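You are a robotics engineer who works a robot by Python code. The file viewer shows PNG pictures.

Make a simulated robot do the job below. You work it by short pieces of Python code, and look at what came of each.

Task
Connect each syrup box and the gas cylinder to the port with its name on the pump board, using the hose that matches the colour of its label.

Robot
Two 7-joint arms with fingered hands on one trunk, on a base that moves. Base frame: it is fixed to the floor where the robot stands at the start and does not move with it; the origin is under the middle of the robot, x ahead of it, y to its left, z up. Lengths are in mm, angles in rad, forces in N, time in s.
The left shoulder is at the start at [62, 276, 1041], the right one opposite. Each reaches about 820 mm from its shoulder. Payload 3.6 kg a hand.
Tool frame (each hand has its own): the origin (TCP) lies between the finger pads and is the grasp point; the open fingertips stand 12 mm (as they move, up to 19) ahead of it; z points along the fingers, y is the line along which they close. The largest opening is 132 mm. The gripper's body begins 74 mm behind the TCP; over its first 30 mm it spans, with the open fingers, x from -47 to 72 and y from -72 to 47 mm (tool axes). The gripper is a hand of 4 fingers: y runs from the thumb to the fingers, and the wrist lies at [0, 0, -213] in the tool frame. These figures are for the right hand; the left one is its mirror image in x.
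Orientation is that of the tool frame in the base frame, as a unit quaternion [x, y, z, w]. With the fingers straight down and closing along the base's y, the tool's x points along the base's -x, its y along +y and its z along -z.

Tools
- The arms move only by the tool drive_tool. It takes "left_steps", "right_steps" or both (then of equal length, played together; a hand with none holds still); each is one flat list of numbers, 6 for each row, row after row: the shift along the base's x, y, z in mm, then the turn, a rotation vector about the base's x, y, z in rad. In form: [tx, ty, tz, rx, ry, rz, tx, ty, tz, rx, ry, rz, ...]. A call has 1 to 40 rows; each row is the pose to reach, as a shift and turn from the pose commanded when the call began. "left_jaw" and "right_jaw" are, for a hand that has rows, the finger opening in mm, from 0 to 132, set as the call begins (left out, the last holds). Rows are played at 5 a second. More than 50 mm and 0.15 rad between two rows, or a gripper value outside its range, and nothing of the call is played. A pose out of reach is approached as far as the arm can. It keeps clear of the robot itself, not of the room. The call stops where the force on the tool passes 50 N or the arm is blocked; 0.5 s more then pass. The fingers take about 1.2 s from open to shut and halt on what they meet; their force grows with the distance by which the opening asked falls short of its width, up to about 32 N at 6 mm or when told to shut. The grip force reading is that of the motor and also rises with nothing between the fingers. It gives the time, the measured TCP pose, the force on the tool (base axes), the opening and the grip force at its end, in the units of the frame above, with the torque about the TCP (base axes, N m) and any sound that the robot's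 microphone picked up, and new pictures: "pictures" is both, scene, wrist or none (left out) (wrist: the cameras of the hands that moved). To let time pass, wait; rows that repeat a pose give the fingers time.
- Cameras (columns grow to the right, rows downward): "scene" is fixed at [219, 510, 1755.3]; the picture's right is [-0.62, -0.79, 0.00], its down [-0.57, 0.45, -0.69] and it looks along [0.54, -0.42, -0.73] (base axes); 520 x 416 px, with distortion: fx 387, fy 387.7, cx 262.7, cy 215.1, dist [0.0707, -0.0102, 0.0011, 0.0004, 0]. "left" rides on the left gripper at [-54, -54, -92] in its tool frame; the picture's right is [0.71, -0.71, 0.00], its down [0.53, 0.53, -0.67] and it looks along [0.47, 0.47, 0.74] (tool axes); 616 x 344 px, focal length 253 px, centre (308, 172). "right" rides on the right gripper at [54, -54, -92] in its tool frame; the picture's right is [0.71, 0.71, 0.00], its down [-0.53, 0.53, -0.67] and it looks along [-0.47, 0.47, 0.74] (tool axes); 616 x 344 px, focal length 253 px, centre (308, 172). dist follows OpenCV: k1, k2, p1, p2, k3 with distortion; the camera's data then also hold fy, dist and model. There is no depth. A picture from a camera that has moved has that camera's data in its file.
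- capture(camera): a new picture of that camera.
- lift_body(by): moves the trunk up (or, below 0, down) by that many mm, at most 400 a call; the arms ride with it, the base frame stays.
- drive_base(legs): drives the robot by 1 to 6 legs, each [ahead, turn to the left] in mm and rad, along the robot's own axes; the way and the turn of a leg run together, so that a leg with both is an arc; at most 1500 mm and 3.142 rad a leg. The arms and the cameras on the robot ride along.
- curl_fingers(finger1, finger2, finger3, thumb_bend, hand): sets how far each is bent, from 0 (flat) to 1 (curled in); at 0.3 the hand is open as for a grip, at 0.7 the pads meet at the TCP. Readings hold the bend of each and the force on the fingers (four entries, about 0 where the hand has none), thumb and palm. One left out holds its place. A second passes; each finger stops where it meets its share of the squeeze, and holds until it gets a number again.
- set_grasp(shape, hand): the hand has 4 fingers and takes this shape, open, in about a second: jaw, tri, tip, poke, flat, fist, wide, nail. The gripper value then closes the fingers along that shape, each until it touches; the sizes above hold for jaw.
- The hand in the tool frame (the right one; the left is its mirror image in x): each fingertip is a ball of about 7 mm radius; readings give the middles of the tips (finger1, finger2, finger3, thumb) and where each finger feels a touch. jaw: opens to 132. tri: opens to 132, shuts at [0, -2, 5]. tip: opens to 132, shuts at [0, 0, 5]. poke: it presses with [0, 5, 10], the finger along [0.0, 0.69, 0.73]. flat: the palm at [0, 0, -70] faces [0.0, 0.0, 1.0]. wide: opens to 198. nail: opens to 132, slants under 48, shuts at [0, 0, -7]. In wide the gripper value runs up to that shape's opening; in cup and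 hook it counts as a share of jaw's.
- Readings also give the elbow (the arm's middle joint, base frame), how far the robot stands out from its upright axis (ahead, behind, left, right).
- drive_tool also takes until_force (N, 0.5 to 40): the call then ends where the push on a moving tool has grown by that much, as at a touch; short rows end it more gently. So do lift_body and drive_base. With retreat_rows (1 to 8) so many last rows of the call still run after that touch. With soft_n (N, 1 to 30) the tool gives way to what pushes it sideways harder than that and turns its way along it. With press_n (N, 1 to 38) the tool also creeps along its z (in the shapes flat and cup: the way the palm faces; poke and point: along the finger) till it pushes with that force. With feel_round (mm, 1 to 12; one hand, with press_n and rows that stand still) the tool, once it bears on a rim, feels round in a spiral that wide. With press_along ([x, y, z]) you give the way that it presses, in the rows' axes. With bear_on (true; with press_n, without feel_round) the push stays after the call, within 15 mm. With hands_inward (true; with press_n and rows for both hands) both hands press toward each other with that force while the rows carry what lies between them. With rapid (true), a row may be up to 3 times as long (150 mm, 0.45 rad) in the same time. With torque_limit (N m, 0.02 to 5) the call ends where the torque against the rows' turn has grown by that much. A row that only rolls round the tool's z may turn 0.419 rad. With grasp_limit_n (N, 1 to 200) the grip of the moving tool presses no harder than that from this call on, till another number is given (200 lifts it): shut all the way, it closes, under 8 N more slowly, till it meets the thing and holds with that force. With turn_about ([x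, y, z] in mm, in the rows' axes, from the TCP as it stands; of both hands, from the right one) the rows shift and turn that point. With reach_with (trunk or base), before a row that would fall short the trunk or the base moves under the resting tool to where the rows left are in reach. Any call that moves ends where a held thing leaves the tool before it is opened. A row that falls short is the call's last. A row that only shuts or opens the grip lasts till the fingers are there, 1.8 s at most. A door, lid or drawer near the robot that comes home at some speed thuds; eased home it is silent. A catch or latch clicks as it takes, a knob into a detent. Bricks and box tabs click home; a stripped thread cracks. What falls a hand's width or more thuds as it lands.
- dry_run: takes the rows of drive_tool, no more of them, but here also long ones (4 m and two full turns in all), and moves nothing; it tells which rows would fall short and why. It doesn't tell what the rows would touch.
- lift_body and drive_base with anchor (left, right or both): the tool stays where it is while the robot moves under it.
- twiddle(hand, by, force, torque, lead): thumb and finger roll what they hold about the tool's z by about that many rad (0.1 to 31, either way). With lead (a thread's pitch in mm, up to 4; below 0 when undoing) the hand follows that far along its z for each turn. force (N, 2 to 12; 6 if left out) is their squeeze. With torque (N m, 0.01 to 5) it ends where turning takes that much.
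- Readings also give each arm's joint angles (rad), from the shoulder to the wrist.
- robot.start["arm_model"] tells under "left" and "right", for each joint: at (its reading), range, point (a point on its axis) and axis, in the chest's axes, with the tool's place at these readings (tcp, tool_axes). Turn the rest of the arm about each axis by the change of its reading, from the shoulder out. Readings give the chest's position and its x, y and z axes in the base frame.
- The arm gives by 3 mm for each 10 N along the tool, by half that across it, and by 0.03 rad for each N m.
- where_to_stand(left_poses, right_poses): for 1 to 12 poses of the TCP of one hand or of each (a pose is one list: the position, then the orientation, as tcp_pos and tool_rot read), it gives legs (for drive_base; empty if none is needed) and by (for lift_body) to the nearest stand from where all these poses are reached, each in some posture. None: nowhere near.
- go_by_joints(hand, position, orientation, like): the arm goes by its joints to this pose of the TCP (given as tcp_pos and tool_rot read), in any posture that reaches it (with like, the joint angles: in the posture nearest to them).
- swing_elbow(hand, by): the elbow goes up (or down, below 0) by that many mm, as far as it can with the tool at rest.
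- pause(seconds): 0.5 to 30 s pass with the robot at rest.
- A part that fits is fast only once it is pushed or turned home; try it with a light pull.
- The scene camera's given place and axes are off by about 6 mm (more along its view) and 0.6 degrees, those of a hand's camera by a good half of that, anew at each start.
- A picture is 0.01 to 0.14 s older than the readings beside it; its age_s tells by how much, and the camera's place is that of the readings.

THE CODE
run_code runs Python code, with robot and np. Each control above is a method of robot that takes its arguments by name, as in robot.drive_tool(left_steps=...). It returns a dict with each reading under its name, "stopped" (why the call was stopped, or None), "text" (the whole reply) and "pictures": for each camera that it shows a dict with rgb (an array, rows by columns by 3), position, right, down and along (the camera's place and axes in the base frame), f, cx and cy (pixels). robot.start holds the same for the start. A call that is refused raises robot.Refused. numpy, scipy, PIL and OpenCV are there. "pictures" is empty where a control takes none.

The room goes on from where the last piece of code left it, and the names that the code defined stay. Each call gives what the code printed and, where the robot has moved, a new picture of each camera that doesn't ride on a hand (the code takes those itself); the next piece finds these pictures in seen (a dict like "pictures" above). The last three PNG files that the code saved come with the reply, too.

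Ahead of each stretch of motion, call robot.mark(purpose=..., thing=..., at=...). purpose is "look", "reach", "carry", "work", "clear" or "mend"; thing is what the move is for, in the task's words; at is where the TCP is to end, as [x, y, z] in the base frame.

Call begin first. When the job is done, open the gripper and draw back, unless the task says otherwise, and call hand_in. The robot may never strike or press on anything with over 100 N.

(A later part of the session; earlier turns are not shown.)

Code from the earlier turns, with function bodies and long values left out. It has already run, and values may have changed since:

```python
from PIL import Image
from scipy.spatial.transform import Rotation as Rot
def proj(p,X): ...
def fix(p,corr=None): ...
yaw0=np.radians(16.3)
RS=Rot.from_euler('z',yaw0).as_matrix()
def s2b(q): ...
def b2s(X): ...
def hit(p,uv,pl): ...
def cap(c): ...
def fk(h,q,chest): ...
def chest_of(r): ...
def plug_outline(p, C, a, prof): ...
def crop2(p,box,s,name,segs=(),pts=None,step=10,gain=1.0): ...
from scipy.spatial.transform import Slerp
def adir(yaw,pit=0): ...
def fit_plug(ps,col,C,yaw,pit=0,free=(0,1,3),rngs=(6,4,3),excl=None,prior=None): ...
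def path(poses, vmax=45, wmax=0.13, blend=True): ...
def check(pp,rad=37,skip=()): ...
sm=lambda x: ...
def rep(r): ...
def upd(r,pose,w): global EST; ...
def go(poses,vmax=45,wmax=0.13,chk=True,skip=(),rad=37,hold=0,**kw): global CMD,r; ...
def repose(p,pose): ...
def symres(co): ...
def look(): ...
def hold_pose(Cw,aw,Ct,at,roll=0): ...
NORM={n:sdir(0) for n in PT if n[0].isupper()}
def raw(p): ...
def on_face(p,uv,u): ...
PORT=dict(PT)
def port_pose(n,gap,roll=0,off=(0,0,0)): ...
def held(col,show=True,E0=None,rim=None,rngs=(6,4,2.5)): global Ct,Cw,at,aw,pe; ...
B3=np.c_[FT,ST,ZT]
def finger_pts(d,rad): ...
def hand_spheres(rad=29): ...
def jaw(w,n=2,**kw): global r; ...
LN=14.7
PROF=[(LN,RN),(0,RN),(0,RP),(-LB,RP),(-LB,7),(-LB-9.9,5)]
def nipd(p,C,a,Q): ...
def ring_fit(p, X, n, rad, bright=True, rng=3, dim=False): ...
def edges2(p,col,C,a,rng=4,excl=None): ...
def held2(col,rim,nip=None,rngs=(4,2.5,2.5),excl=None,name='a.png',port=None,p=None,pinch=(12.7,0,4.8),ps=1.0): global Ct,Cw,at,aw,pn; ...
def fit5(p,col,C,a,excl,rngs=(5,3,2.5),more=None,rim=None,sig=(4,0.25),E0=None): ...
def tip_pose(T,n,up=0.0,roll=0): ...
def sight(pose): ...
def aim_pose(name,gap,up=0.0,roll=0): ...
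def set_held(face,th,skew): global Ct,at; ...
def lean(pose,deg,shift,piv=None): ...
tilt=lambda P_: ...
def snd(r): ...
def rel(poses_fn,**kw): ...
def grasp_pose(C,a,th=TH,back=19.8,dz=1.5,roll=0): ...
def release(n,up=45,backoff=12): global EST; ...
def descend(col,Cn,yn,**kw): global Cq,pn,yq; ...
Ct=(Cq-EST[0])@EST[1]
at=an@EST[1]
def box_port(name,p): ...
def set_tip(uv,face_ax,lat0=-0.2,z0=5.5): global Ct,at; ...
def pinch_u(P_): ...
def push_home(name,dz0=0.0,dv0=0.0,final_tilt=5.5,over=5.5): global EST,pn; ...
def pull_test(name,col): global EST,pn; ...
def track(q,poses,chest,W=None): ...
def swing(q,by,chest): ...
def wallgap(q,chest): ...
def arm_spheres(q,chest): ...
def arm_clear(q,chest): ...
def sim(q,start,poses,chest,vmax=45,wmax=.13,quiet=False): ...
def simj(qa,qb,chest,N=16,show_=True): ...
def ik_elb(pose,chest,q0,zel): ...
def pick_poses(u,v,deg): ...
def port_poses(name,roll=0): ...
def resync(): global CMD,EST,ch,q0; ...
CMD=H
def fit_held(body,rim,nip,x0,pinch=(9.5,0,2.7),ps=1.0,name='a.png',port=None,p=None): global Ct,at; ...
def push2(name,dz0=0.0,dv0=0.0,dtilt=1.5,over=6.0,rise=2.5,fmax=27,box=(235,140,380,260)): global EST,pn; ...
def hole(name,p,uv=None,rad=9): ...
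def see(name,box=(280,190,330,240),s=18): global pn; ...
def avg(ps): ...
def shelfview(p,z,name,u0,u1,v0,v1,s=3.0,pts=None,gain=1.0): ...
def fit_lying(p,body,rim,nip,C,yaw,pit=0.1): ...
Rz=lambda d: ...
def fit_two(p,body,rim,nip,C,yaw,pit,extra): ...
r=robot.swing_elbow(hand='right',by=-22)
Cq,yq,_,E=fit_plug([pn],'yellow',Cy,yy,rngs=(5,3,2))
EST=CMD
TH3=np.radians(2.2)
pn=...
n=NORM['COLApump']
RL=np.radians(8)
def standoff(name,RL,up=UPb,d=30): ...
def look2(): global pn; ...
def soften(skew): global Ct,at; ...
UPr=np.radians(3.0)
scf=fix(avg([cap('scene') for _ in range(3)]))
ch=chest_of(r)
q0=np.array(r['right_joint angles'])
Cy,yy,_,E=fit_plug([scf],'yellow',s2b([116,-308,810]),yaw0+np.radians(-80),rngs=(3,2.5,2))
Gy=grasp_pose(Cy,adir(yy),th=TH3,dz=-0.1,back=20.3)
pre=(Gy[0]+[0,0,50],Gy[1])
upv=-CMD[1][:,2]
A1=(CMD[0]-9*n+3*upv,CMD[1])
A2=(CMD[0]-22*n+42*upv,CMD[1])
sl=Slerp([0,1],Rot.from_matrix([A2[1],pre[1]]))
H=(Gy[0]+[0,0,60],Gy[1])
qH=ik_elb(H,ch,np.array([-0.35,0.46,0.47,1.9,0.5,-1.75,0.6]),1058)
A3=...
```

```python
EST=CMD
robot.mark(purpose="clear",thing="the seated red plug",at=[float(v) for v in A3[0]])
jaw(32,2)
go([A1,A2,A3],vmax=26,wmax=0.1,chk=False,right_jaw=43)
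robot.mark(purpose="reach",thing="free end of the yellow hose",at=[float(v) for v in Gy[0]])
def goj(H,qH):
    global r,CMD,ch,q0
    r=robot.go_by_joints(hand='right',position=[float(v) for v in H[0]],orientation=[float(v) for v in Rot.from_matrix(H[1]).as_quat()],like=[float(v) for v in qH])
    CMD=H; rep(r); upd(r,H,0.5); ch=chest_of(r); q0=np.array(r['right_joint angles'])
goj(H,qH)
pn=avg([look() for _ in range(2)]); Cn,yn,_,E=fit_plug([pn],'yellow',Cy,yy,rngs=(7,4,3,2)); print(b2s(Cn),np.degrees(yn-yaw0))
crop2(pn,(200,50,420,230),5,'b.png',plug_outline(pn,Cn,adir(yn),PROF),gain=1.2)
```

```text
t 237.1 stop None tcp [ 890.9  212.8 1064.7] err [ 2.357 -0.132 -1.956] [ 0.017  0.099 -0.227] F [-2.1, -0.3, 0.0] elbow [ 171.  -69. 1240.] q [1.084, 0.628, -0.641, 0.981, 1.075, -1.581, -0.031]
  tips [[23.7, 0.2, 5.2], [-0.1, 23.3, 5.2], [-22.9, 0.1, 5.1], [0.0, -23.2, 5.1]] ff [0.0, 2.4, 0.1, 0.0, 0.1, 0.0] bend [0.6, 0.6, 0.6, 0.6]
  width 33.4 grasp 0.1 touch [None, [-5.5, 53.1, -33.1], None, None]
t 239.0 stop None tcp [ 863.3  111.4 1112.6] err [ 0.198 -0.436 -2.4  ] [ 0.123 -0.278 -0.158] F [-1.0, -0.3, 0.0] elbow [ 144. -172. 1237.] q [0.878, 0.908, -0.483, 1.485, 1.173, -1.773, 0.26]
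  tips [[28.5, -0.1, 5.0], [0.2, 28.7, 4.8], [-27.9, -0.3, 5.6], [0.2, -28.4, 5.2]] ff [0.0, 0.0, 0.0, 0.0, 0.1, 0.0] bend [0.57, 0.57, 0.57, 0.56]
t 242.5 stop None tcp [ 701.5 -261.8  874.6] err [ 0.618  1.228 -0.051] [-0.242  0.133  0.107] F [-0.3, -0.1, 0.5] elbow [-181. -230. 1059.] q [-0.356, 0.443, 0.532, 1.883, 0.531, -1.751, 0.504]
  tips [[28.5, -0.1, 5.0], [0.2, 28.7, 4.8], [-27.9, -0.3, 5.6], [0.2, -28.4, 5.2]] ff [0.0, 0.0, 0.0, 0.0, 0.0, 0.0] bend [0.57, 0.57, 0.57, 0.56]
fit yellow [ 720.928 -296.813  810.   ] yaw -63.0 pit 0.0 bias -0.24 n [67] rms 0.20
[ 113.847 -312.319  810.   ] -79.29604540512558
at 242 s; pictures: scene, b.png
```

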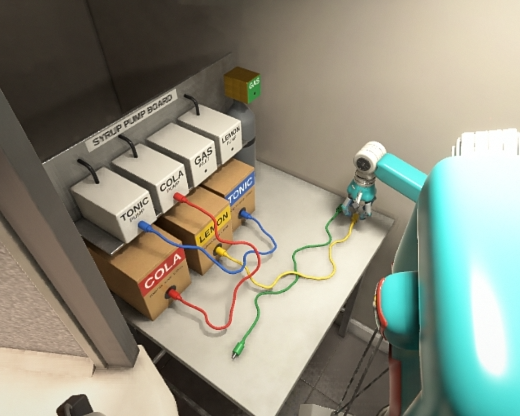

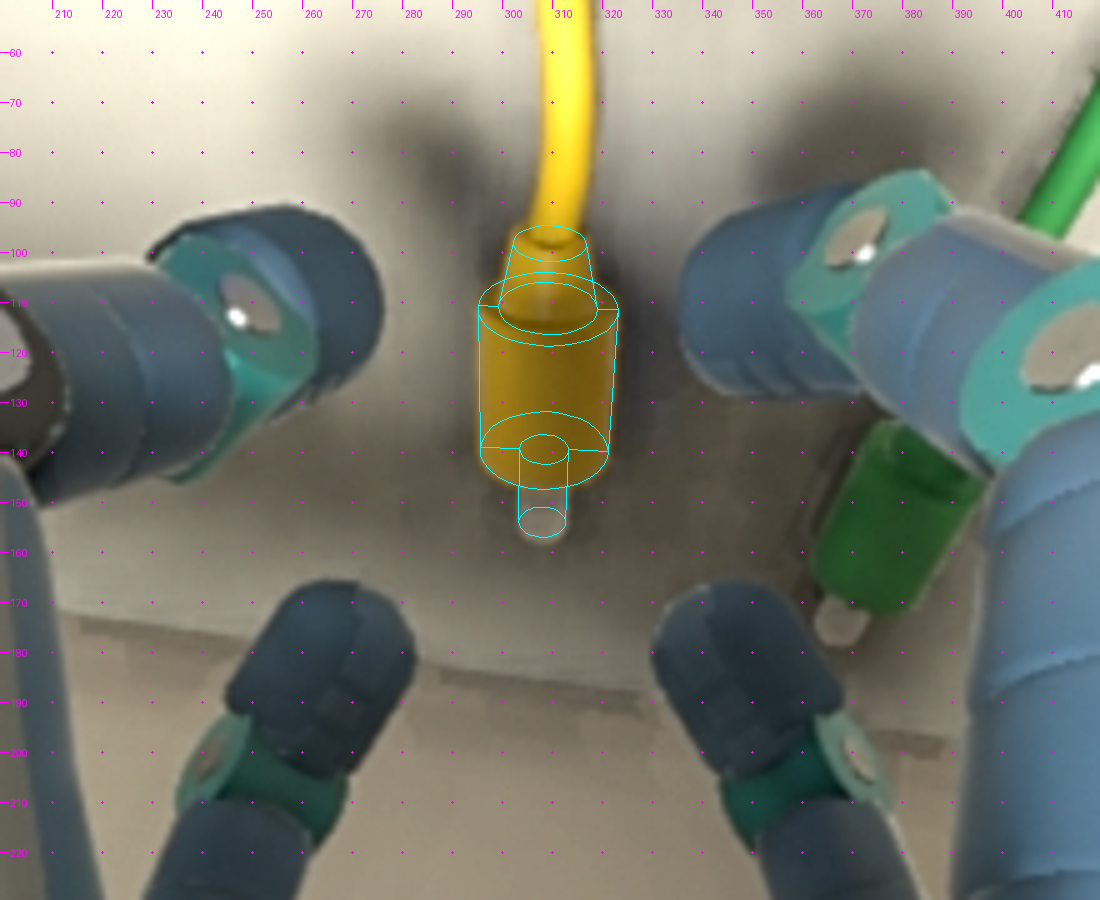

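```python
descend('yellow',Cn,yn,th=np.radians(2.6),dz=0.2,back=20.6); print(r.get('right_touch'))
ft=(Cq-EST[0])@EST[1]@B3
if not r['stopped'] and abs(ft[1])<1.8 and 37.2<ft[0]<40:
    jaw(0,3,grasp_limit_n=24); pn=look(); set_held([37,-0.5,4.0],-1,0); Cw,aw=EST[0]+EST[1]@Ct,EST[1]@at
    crop2(pn,(275,150,340,230),10,'b.png',plug_outline(pn,Cw,aw,PROF),gain=1.9,step=5)
```

```text
t 245.3 stop None tcp [ 703.  -262.   813.6] err [-0.843  1.287 -1.232] [ 0.208 -0.205  0.183] F [0.1, -0.1, -0.1] elbow [-179. -218. 1050.] q [-0.333, 0.398, 0.478, 1.705, 0.464, -1.567, 0.469]
  tips [[28.5, -0.1, 5.0], [0.2, 28.7, 4.8], [-27.9, -0.3, 5.6], [0.2, -28.4, 5.2]] ff [0.0, 0.1, 0.0, 0.1, 0.0, 0.0] bend [0.57, 0.57, 0.57, 0.56]
fit yellow [ 720.873 -298.404  810.   ] yaw -62.8 pit 0.0 bias -0.25 n [66] rms 0.40
face in tool [39.     0.769  6.413] yaw err 0.2 meas-EST [-0.509 -0.096 -0.113]
None
t 247.8 stop None tcp [ 703.2 -262.   813.9] err [-0.643  1.287 -0.932] [ 0.208 -0.205  0.183] F [-0.4, 0.5, 0.9] elbow [-179. -218. 1050.] q [-0.333, 0.398, 0.478, 1.707, 0.464, -1.567, 0.471]
  tips [[10.1, -0.6, 5.9], [-0.1, 17.1, 3.7], [-20.0, -0.1, 4.7], [-0.5, -10.6, 6.4]] ff [0.0, 22.0, 22.1, 0.1, 0.0, 0.1] bend [0.67, 0.65, 0.62, 0.69]
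  width 12.1 grasp 10.5 touch [None, [-3.0, 15.1, 3.0], [-18.0, 2.0, 3.6], None]
at 248 s; pictures: scene, a.png, b.png
```

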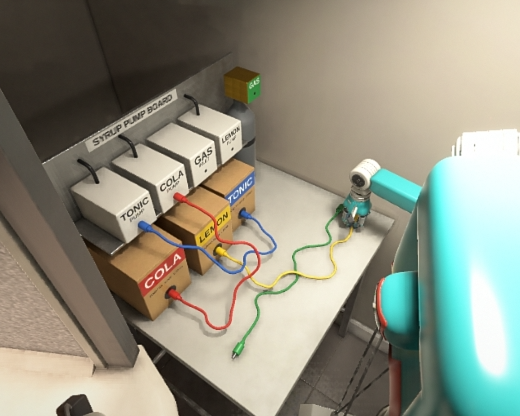

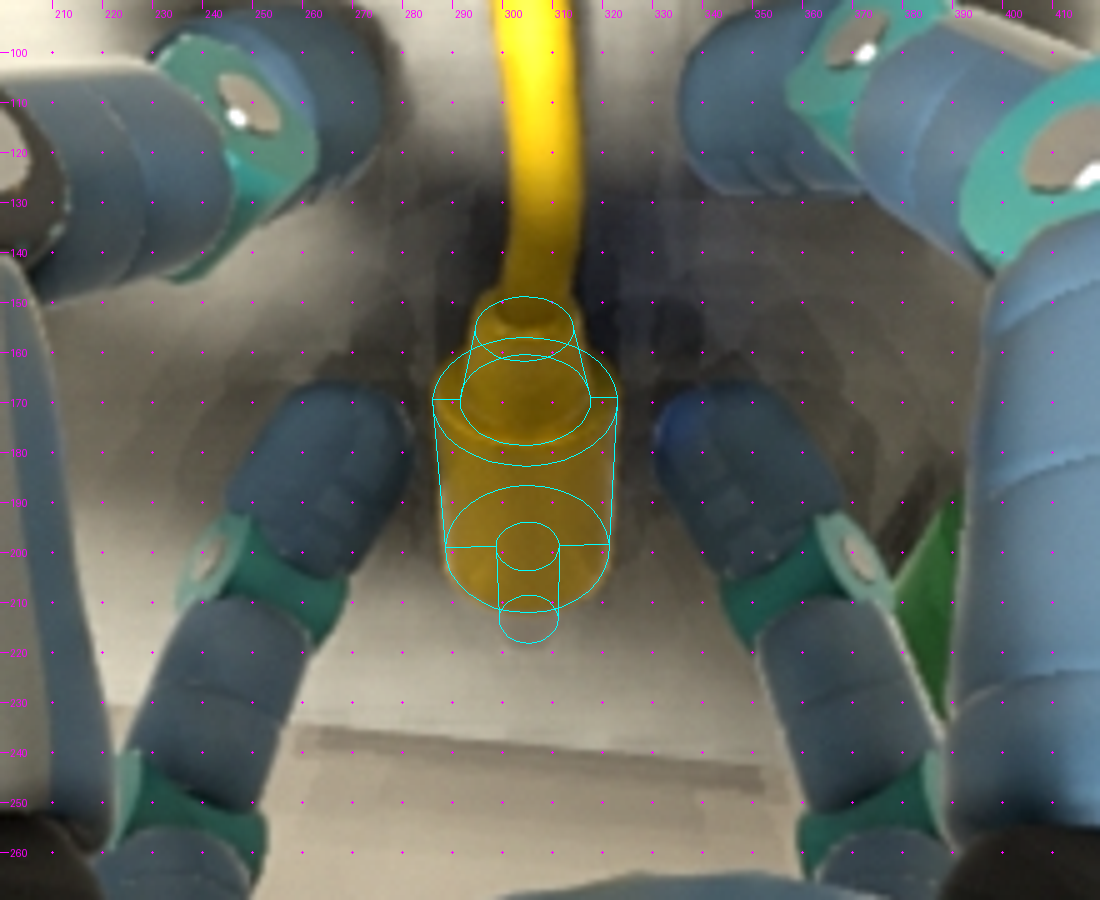

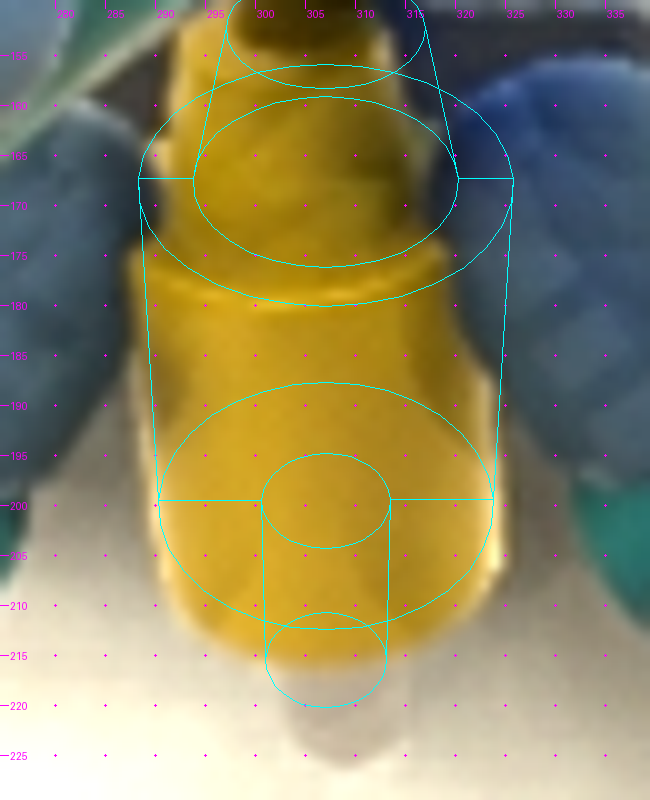

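```python
set_held([37.5,-0.5,2.0],-5,-3)
n=NORM['LEMONpump']; PORT['LEMONpump']=s2b([459.4,-108.5,1061.7]); RL=0.0
ch=chest_of(r); q0=np.array(r['right_joint angles']); soften(-1.5)
TP,TE=standoff('LEMONpump',RL,up=np.radians(5))
sl=Slerp([0,1],Rot.from_matrix([EST[1],TP[1]]))
for RLd in (0,-10):
  TP,TE=standoff('LEMONpump',np.radians(RLd),up=np.radians(5)); sl=Slerp([0,1],Rot.from_matrix([EST[1],TP[1]]))
  W=[(EST[0]+[0,0,45]+8*RS[:,0],EST[1]),(s2b([225,-205,905]),sl(0.35).as_matrix()),(s2b([315,-140,1010]),sl(0.8).as_matrix()),(s2b([350,-115,1062]),sl(0.97).as_matrix()),TP]
  print(b2s(TP[0])); sim(q0,EST,W+[TE],ch); check(path([EST]+W),25)
  print([ (round(qq[5],2),int(e[1])) for qq,e in track(q0,path([EST]+W),ch)])
```

```text
[ 377.261 -108.399 1070.419]
  rows 16 {} jmargin [0.83 0.82 2.08 0.72 2.08 0.   2.44] err 0.0 q end [ 0.89  0.78 -0.13  0.87  0.71 -1.82 -0.56] elbow [ 149. -147. 1226.]
rows 14 {'shelf': (23.8, 'sph', 25, 'row', 0), 'pumps': (38.6, 'sph', 13, 'row', 13), 'wall': (53.9, 'sph', 5, 'row', 0)}
[(np.float64(-1.64), -220), (np.float64(-1.71), -226), (np.float64(-1.75), -231), (np.float64(-1.78), -232), (np.float64(-1.8), -232), (np.float64(-1.83), -231), (np.float64(-1.86), -230), (np.float64(-1.9), -229), (np.float64(-1.93), -226), (np.float64(-1.95), -222), (np.float64(-1.98), -215), (np.float64(-2.0), -207), (np.float64(-2.0), -196), (np.float64(-1.98), -184)]
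[ 377.269 -106.103 1070.201]
  rows 15 {} jmargin [0.83 0.82 2.08 0.72 2.16 0.   2.51] err 14.5 q end [ 0.92  0.77 -0.27  0.88  0.64 -1.84 -0.48] elbow [ 153. -137. 1229.]
rows 14 {'shelf': (23.8, 'sph', 25, 'row', 0), 'pumps': (38.0, 'sph', 13, 'row', 13), 'wall': (53.9, 'sph', 5, 'row', 0)}
[(np.float64(-1.64), -220), (np.float64(-1.71), -226), (np.float64(-1.76), -231), (np.float64(-1.8), -232), (np.float64(-1.83), -230), (np.float64(-1.87), -228), (np.float64(-1.9), -227), (np.float64(-1.94), -224), (np.float64(-1.98), -220), (np.float64(-2.0), -215), (np.float64(-2.01), -209), (np.float64(-2.01), -202), (np.float64(-2.01), -192), (np.float64(-2.01), -178)]
at 248 s; pictures: none, as the robot has not moved
```

```python
RL=0.0; TP,TE=standoff('LEMONpump',RL,up=np.radians(5)); sl=Slerp([0,1],Rot.from_matrix([EST[1],TP[1]]))
W=[(EST[0]+[0,0,42]+8*RS[:,0]+8*RS[:,1],EST[1]),(s2b([225,-180,890]),sl(0.35).as_matrix()),(s2b([315,-120,1000]),sl(0.8).as_matrix()),(s2b([350,-110,1060]),sl(0.97).as_matrix()),TP]
sim(q0,EST,W+[TE],ch)
robot.mark(purpose="carry",thing="yellow hose plug to the LEMON pump",at=[float(v) for v in TP[0]])
go(W,vmax=32,wmax=0.11,rad=25); print(r['right_grasp_force'],r.get('right_touch'))
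q=look2(); crop2(q,(280,155,335,245),12,'a.png',step=5)
scf=fix(avg([cap('scene') for _ in range(2)])); Image.fromarray(scf['rgb']).crop((110,110,380,380)).resize((1080,1080),Image.BICUBIC).save('c.png')
```

```text
rows 15 {} jmargin [0.83 0.81 2.09 0.71 2.09 0.01 2.44] err 0.0 q end [ 0.89  0.77 -0.12  0.87  0.7  -1.82 -0.56] elbow [ 149. -146. 1225.]
rows 17 {'shelf': (19.0, 'sph', 25, 'row', 0), 'pumps': (38.6, 'sph', 13, 'row', 16), 'wall': (55.6, 'sph', 5, 'row', 0)}
t 252.0 stop None tcp [ 916.4  -28.7 1070. ] err [-0.121 -1.542 -0.419] [ 0.08  -0.139 -0.063] F [-0.3, -0.6, -0.7] elbow [ 118. -219. 1228.] q [0.712, 1.011, -0.337, 1.285, 1.098, -1.817, -0.269]
  tips [[10.1, -0.6, 5.9], [-0.3, 16.9, 4.0], [-20.9, 0.1, 4.6], [0.2, -11.0, 7.3]] ff [0.0, 12.5, 13.3, 0.0, 0.0, 0.0] bend [0.68, 0.64, 0.62, 0.69]
10.9 [None, [-3.4, 15.9, 4.3], [-18.8, 1.8, 5.4], None]
at 252 s; pictures: scene, a.png, c.png
```

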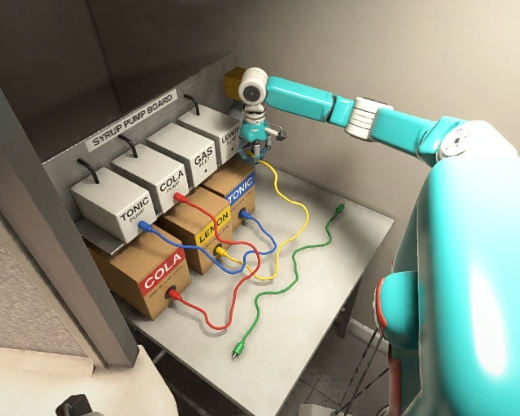

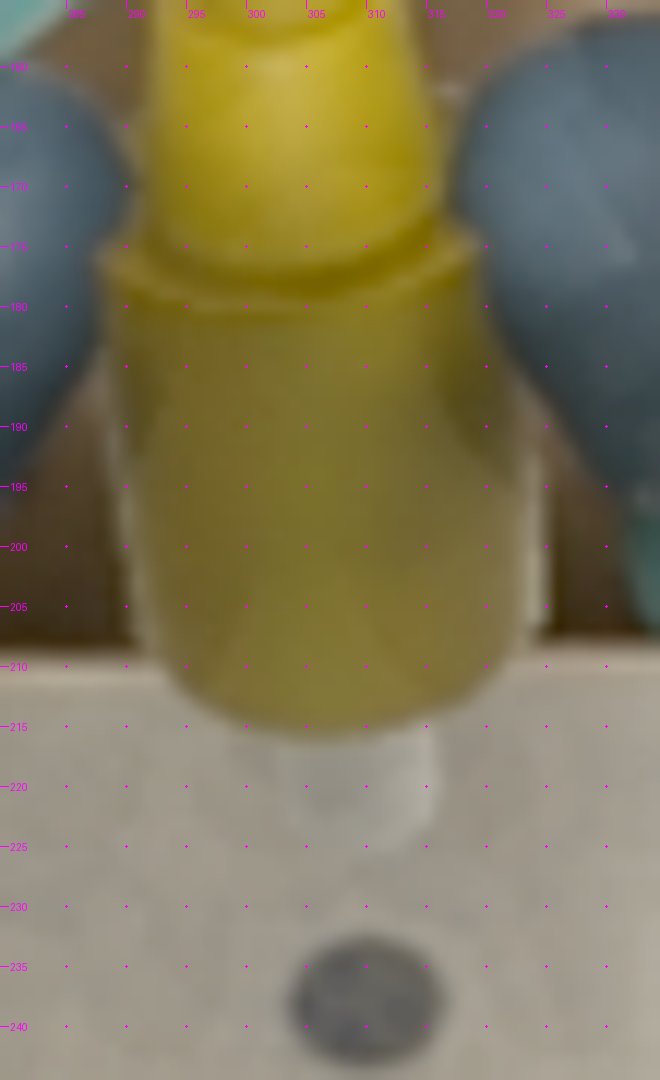

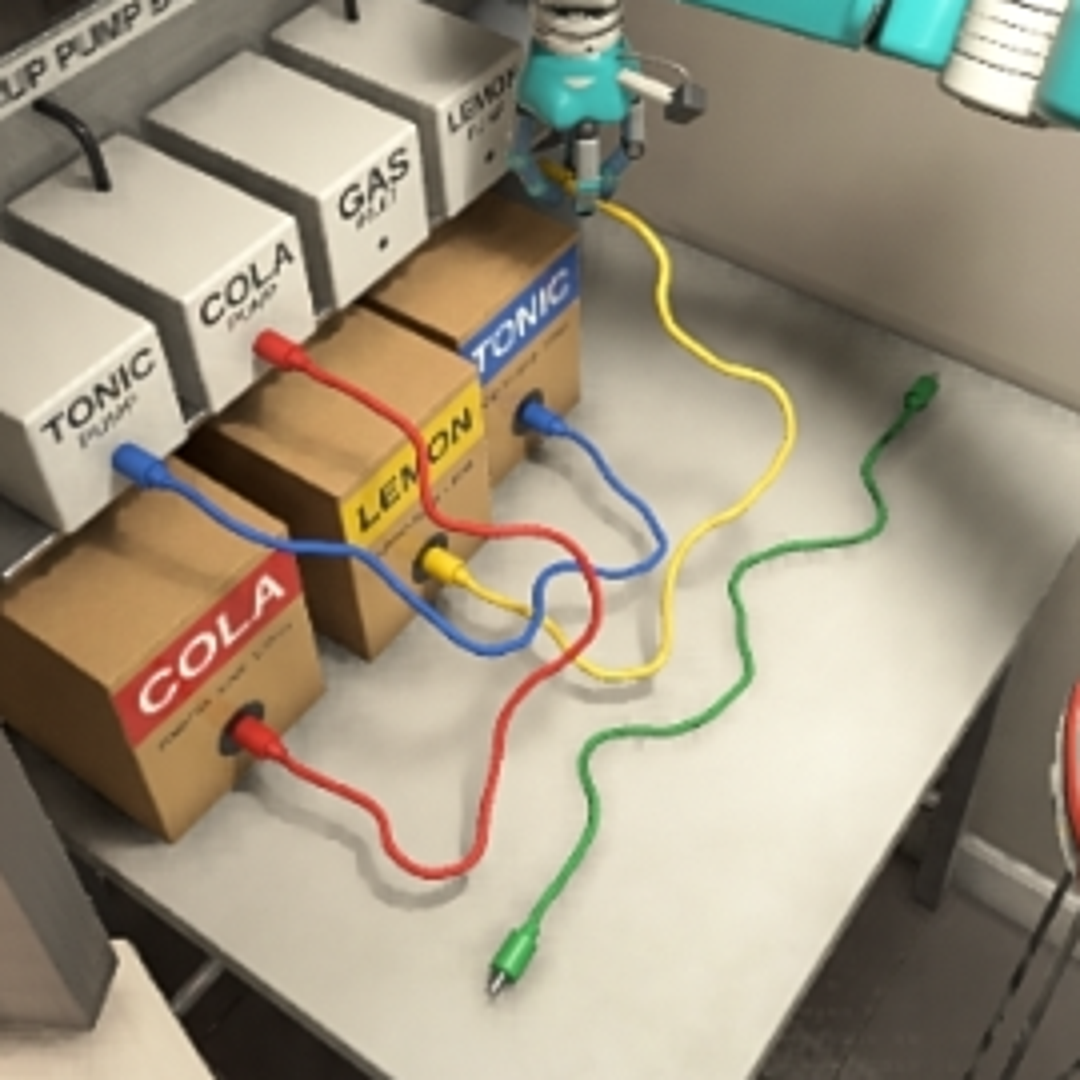

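```python
body=[(306,216.5),(299,215.3),(314,214.8),(293.5,211.5),(320,211),(290.5,203),(324,203),(289.3,193),(323.7,193)]
fit_held(body,[(302,181),(294,180),(311,179.7)],[(309.3,226),(302.7,219),(316,219),(304.5,224),(314.5,223.5)],[37,-1,1,-0.12,-0.08,0],pinch=(12.7,0,4.5),port='LEMONpump')
Xh,uvh=hole('LEMONpump',pn,uv=(310,238))
Xg,uvg=hole('GASinlet',pn,rad=12)
print(proj(pn,PORT['GASreg'])); Image.fromarray(pn['rgb']).resize((1232,688),Image.BICUBIC).save('b.png')
```

```text
face [38.727 -0.796  2.017] theta -6.5 skew -4.7 bias -0.02 res [ 0.4  0.3 -0.  -0.  -0.4 -0.1 -0.3 -0.5 -0.1  0.1  0.1  0.   0.1  0.4  0.6 -0.1 -0.1  0.2 -0. ]
dir [0.992 0.055 0.114] tip [ 430.306 -108.556 1069.915] tip px [309.513 221.354]
hole px [309.958 238.192] [310.106 238.064] r 4.65 [ 459.4   -108.812 1062.997] [ 459.4   -108.705 1062.892]
hole px [476.919 235.09 ] [476.921 235.016] r 4.49 [ 459.16    10.475 1062.662] [ 459.16    10.506 1062.602]
[ 24.291 409.935]
at 252 s; pictures: a.png, b.png
```

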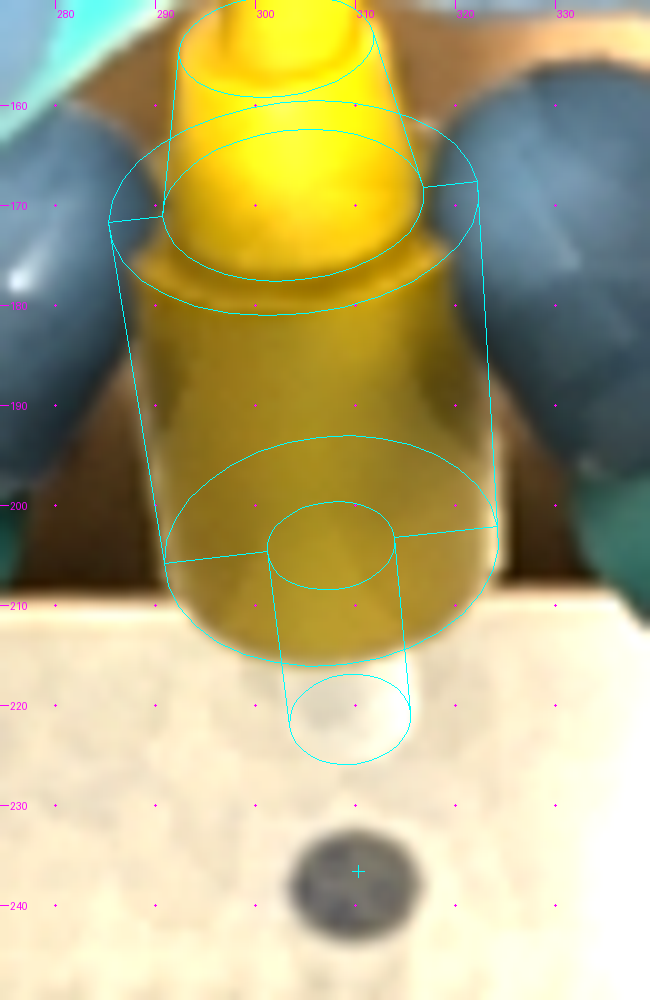

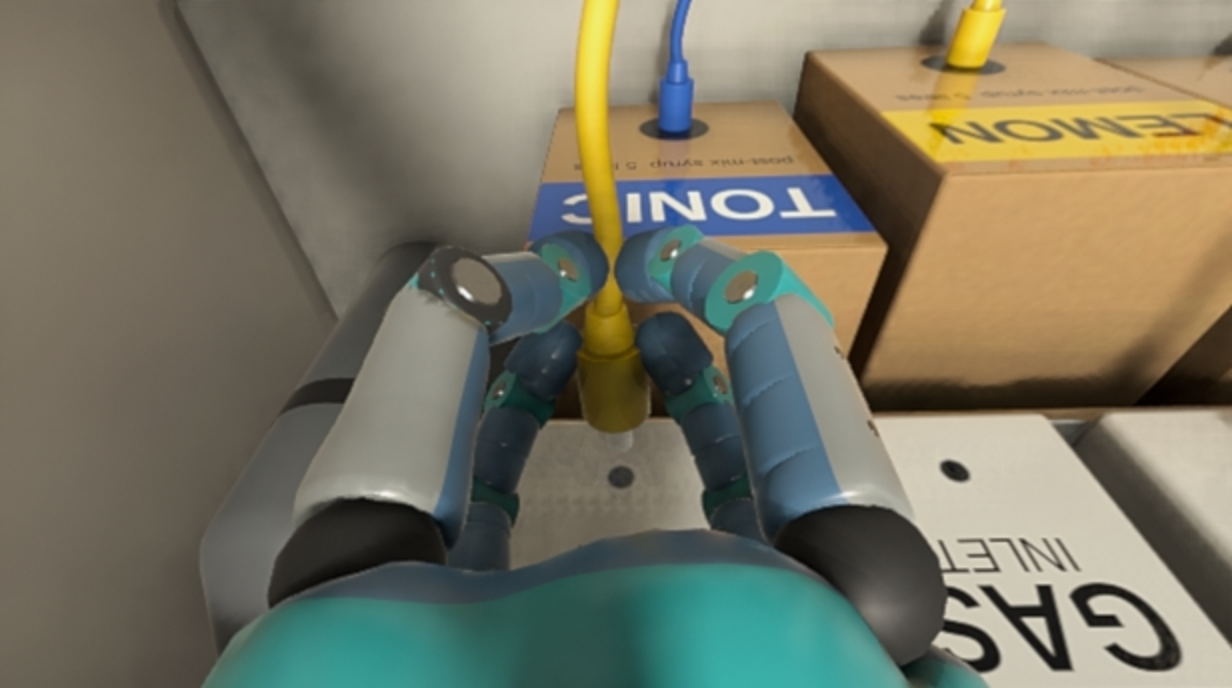

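```python
soften(-2.5)
PORT['LEMONpump']=s2b([459.6,-108.7,1062.7]); UPr=np.radians(4.5)
robot.mark(purpose="work",thing="push the yellow plug into the LEMON pump port",at=[float(v) for v in tip_pose(PORT['LEMONpump']+LN*n,n,UPr,RL)[0]])
go([aim_pose('LEMONpump',5,UPr,RL)],vmax=8,wmax=0.04,chk=False,until_force=3); print(r['right_grasp_force'],r.get('right_touch'))
see('LEMONpump',box=(285,195,335,245))
```

```text
t 254.7 stop None tcp [ 940.2  -21.  1070.3] err [ 0.647 -0.807  1.375] [-0.018 -0.053 -0.249] F [-0.2, -0.7, -0.6] elbow [ 135. -191. 1239.] q [0.831, 0.958, -0.387, 1.079, 1.063, -1.812, -0.349]
  tips [[10.1, -0.6, 5.9], [-0.3, 16.9, 4.0], [-20.9, 0.1, 4.6], [0.2, -11.0, 7.3]] ff [0.0, 12.6, 13.3, 0.0, 0.1, 0.0] bend [0.68, 0.64, 0.62, 0.69]
10.9 [None, [-3.7, 15.3, 4.2], [-18.2, 1.9, 4.5], None]
meas-EST [ 0.239 -1.274  0.939]
tip [ 454.659 -108.701 1066.951] px [309.513 221.354] port px [309.788 221.027]
at 255 s; pictures: scene, a.png
```

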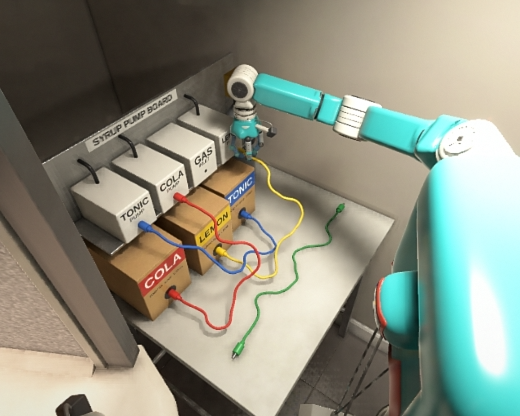

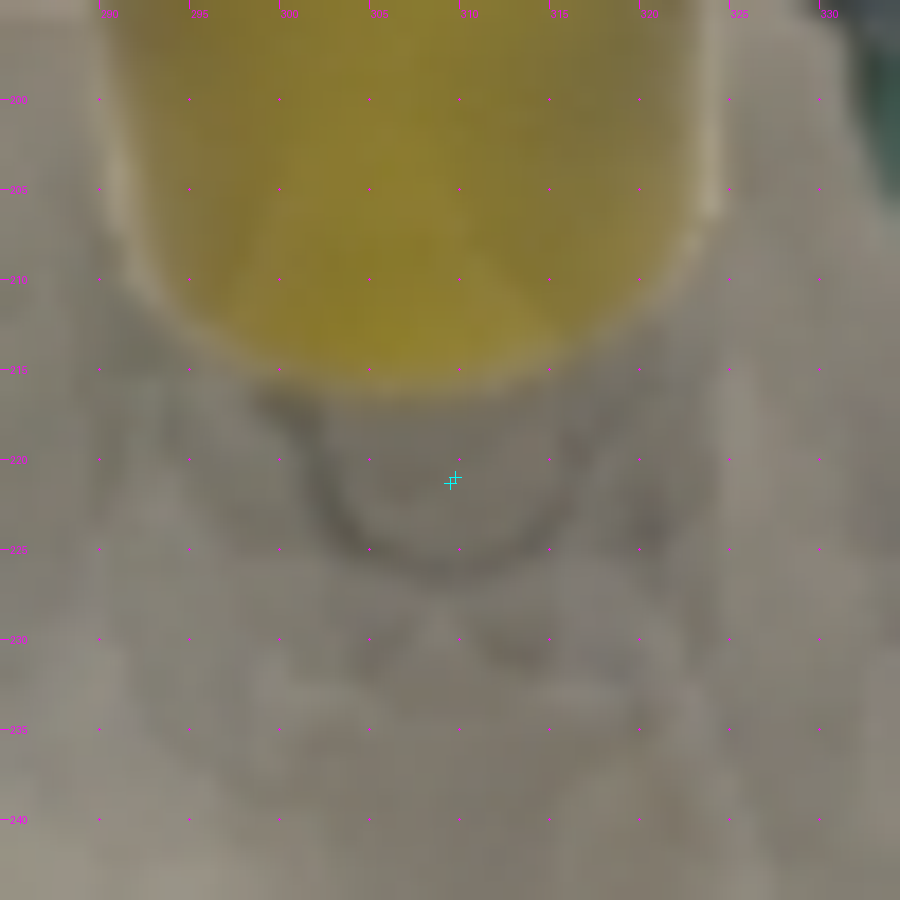

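```python
PORT['LEMONpump']=hit(pn,(308.9,221.2),(PORT['LEMONpump'],n)); print(b2s(PORT['LEMONpump']))
go([aim_pose('LEMONpump',3,UPr,RL),aim_pose('LEMONpump',-0.3,UPr,RL)],vmax=1.8,wmax=.02,until_force=2.5,chk=False); print(r['right_grasp_force'],r.get('right_touch'))
see('LEMONpump',box=(285,195,335,245),s=12); print('tilt',tilt(EST))
if not r['stopped']: push2('LEMONpump',dtilt=6.5,over=7.0,rise=1.0)
```

```text
[ 459.6   -109.278 1062.822]
t 256.4 stop None tcp [ 946.   -19.1 1064.7] err [ 1.145  0.34  -0.066] [-0.093  0.089  0.003] F [0.2, -0.6, -0.4] elbow [ 137. -188. 1239.] q [0.848, 0.942, -0.4, 1.028, 1.051, -1.792, -0.374]
  tips [[10.1, -0.6, 5.9], [-0.3, 16.9, 4.0], [-20.9, 0.1, 4.6], [0.2, -11.0, 7.3]] ff [0.0, 12.6, 13.3, 0.0, 0.1, 0.0] bend [0.68, 0.64, 0.62, 0.69]
10.6 [None, [-2.8, 14.8, 4.3], [-18.0, 2.7, 5.1], None]
meas-EST [ 0.76  -0.241  0.399]
tip [ 460.079 -109.287 1062.555] px [309.513 221.354] port px [309.501 221.202]
tilt -1.9702311357441318
t 257.6 stop None tcp [ 947.2  -18.8 1063.9] err [-1.687 -0.54  -0.856] [0.031 0.045 0.001] F [-2.3, -0.5, -0.7] elbow [ 140. -185. 1239.] q [0.862, 0.935, -0.405, 1.0, 1.045, -1.787, -0.387]
  tips [[10.1, -0.6, 5.9], [-0.3, 16.9, 4.0], [-20.9, 0.1, 4.6], [0.2, -11.0, 7.3]] ff [0.0, 12.9, 12.8, 0.1, 0.1, 0.0] bend [0.68, 0.64, 0.62, 0.69]
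F shelf [-2.348  0.166 -0.7  ]
level by 3.7314892903170858 0.21436269390636298
t 260.2 stop None tcp [ 958.8  -14.7 1067.4] err [-5.962 -1.33  -0.634] [-0.023  1.062  0.005] F [-11.4, -2.9, -2.7] elbow [ 135. -189. 1241.] q [0.831, 0.949, -0.389, 1.065, 1.019, -1.716, -0.365]
  tips [[10.1, -0.6, 5.9], [0.2, 16.2, 3.0], [-20.1, 0.2, 3.6], [0.0, -9.7, 5.6]] ff [0.0, 32.3, 29.9, 0.0, 0.0, 0.0] bend [0.68, 0.65, 0.62, 0.69]
   heard snap
['heard: snap']
F shelf [-11.756   0.416  -2.7  ] [None, [-3.2, 14.9, 5.2], [-18.3, 2.0, 3.8], None]
tilt 3.490932466380665 face gap -0.012994476033342403 meas-CMD [-6.585  0.121 -1.463]
at 260 s; pictures: scene, a.png, b.png
```

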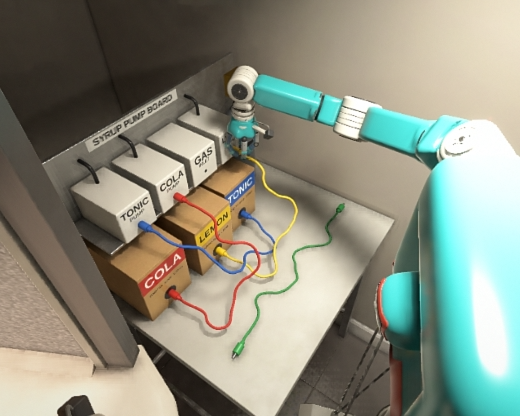

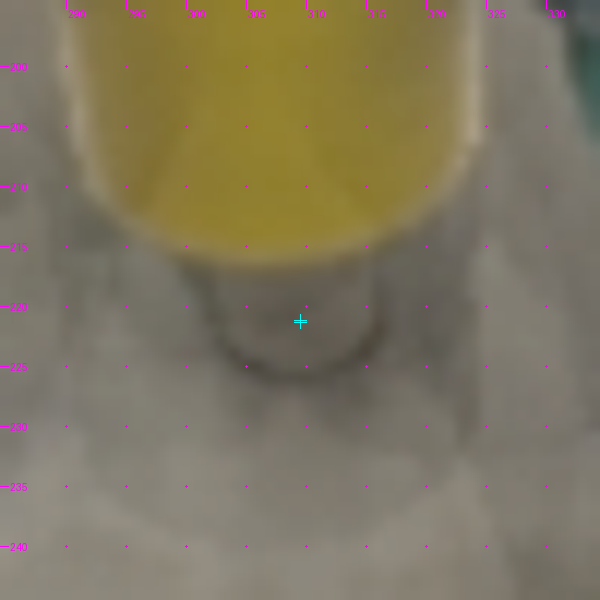

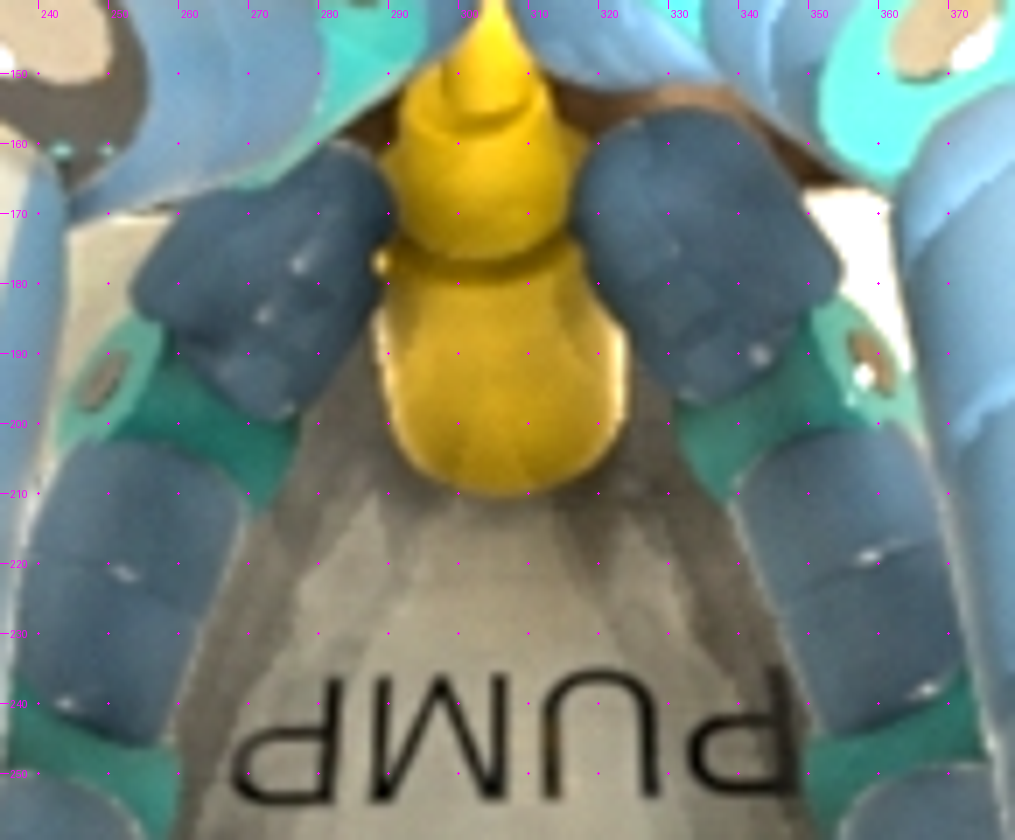

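```python
pull_test('LEMONpump','yellow'); print(r.get('right_touch'))
scf=fix(avg([cap('scene') for _ in range(3)])); ch=chest_of(r); q0=np.array(r['right_joint angles'])
CgR,ygR,_,E=fit_plug([scf],'green',s2b([171,-325,810]),yaw0+np.radians(-90),rngs=(3,2.5,2)); print(b2s(CgR),np.degrees(ygR-yaw0))
CgL,ygL,_,E=fit_plug([scf],'green',s2b([152,293,810]),yaw0+np.radians(97),rngs=(3,2.5,2)); print(b2s(CgL),np.degrees(ygL-yaw0))
shelfview(scf,808,'a.png',0,400,-380,380,1.7)
Image.fromarray(scf['rgb']).crop((110,110,380,380)).resize((1080,1080),Image.BICUBIC).save('c.png')
pl=cap('left'); Image.fromarray(pl['rgb']).resize((1232,688),Image.BICUBIC).save('b.png')
```

```text
t 262.1 stop None tcp [ 955.6  -15.2 1065.2] err [ 1.286  1.225 -1.663] [ 0.019  0.337 -0.141] F [2.4, 0.0, 0.0] elbow [ 130. -197. 1235.] q [0.798, 0.965, -0.374, 1.129, 1.023, -1.719, -0.335]
  tips [[10.1, -0.6, 5.9], [0.1, 12.0, 2.0], [-14.5, 0.0, 2.6], [0.8, -11.1, 7.4]] ff [0.0, 2.4, 3.4, 0.1, 0.0, 0.0] bend [0.67, 0.69, 0.66, 0.69]
[]
pull F shelf [ 2.206  0.063 -0.59 ] face gap 3.6984220240019723
[None, [-3.6, 12.1, 7.1], [-14.9, 4.2, 4.8], None]
fit green [ 779.055 -293.407  810.   ] yaw -73.6 pit 0.0 bias -0.38 n [67] rms 0.10
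[ 170.593 -325.365  810.   ] -89.8916530139316
fit green [590.162 295.155 810.   ] yaw 112.3 pit 0.0 bias -0.25 n [53] rms 0.13
[154.482 292.557 810.   ] 96.03349125848283
at 262 s; pictures: scene, a.png, c.png, b.png
```

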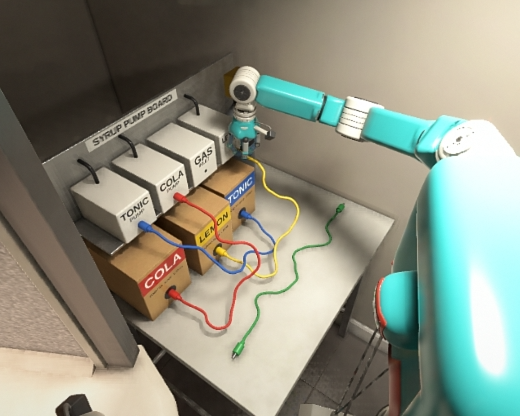

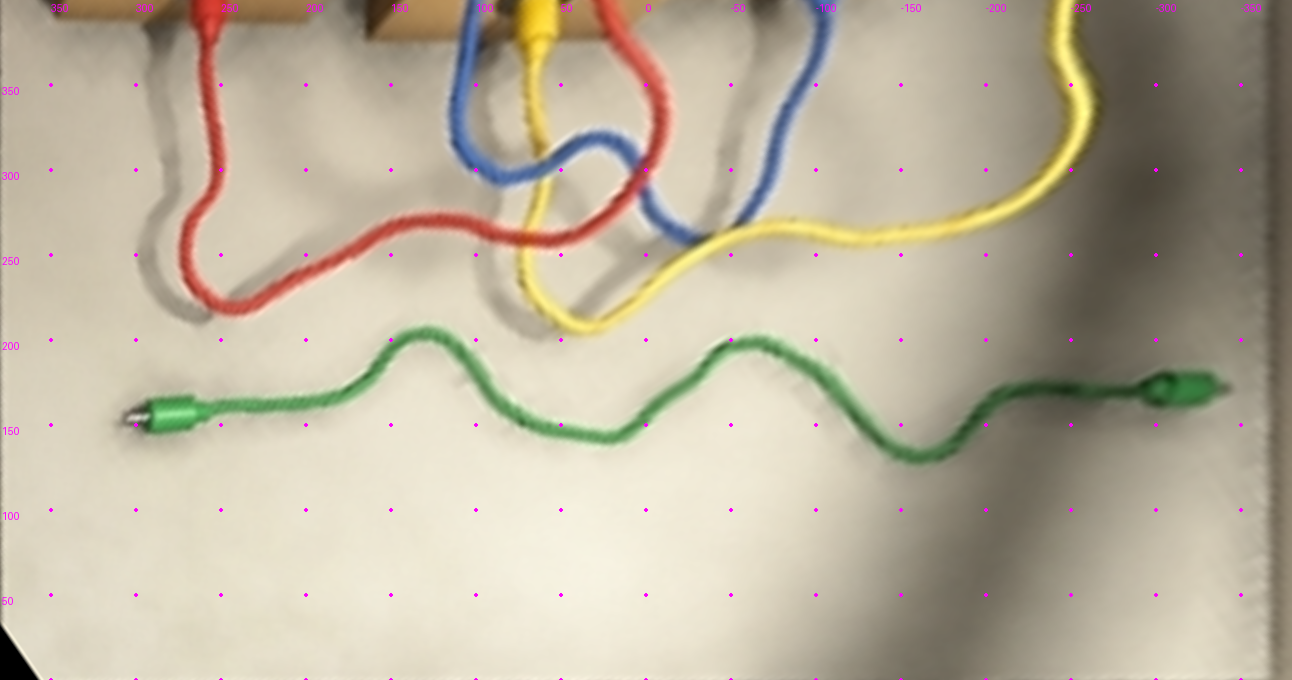

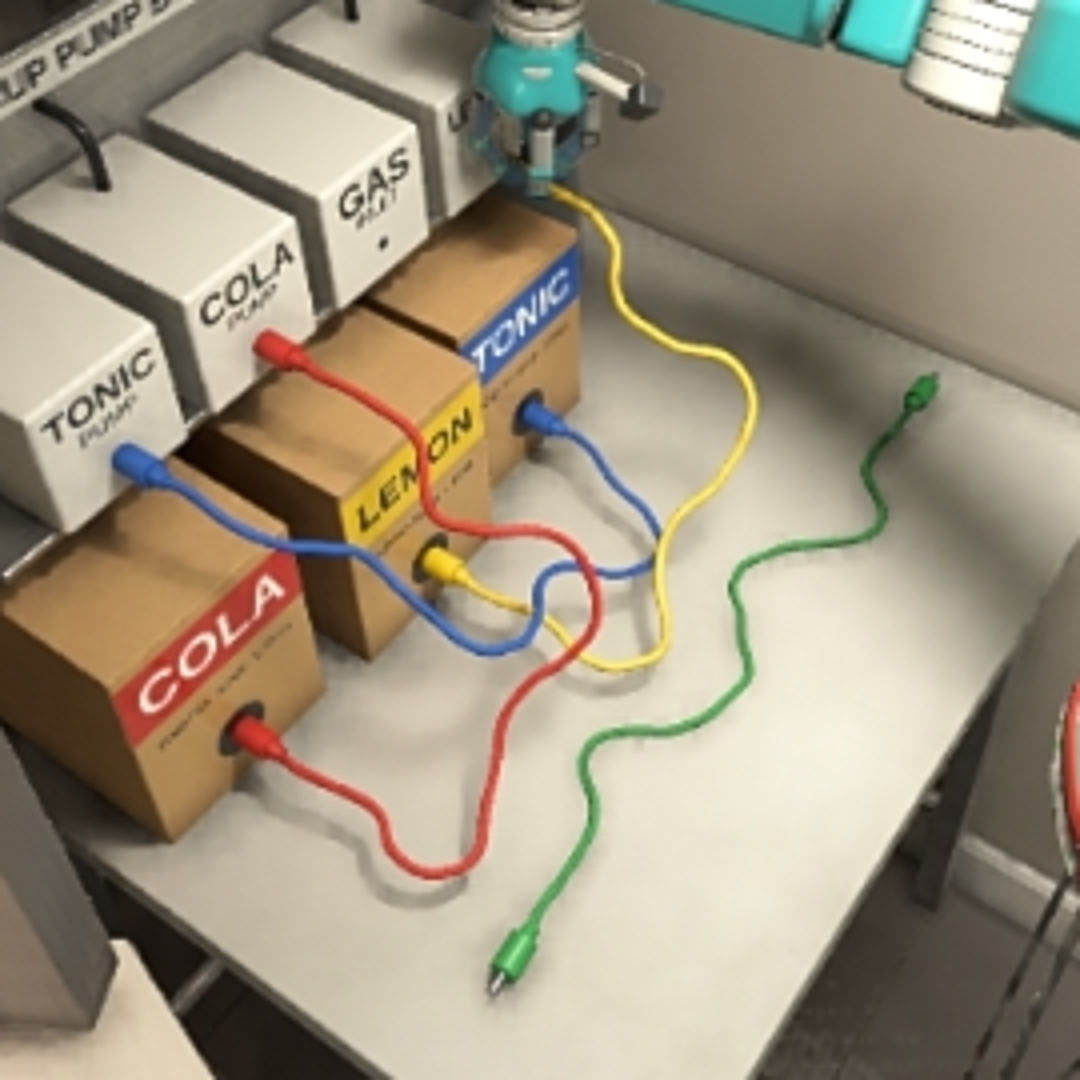

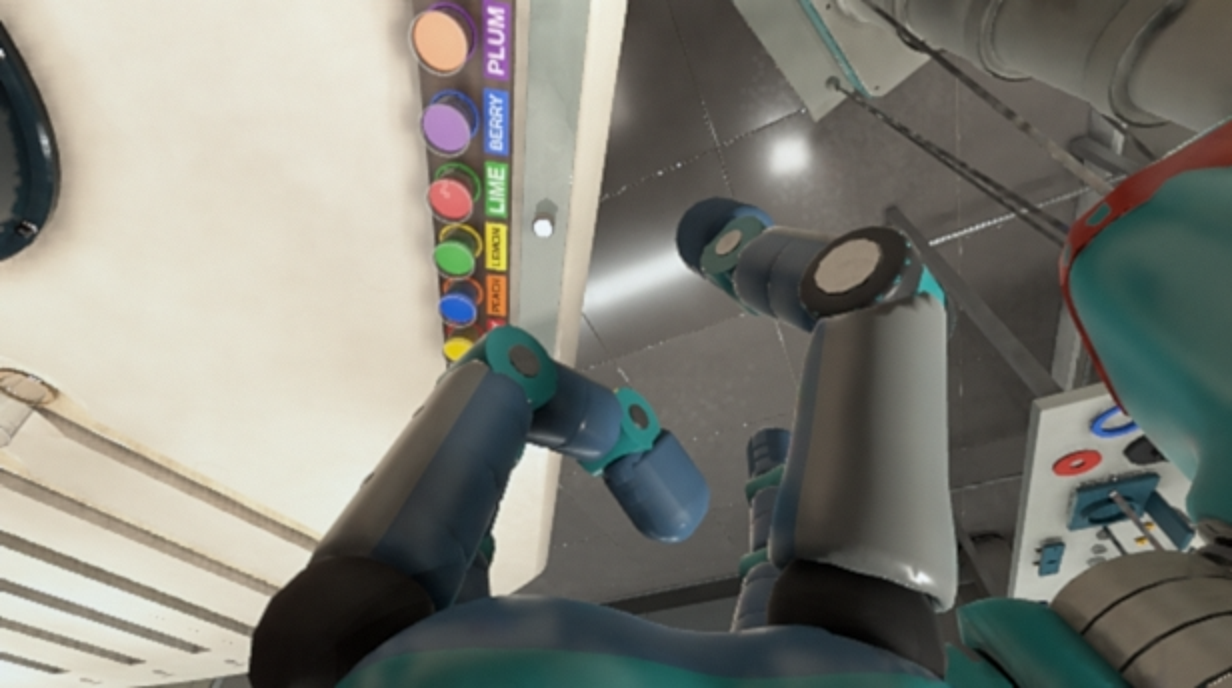

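```python
q=look2(); crop2(pn,(255,140,360,245),9,'a.png',gain=1.8,step=5)
# expected outline of a seated plug, in the measured pose
pm=fix(repose(pn,pn['meas'])); crop2(pn,(255,140,360,245),9,'b.png',plug_outline(pm,PORT['LEMONpump'],n,PROF),gain=1.8,step=5)
```

```text
at 262 s; pictures: a.png, b.png
```

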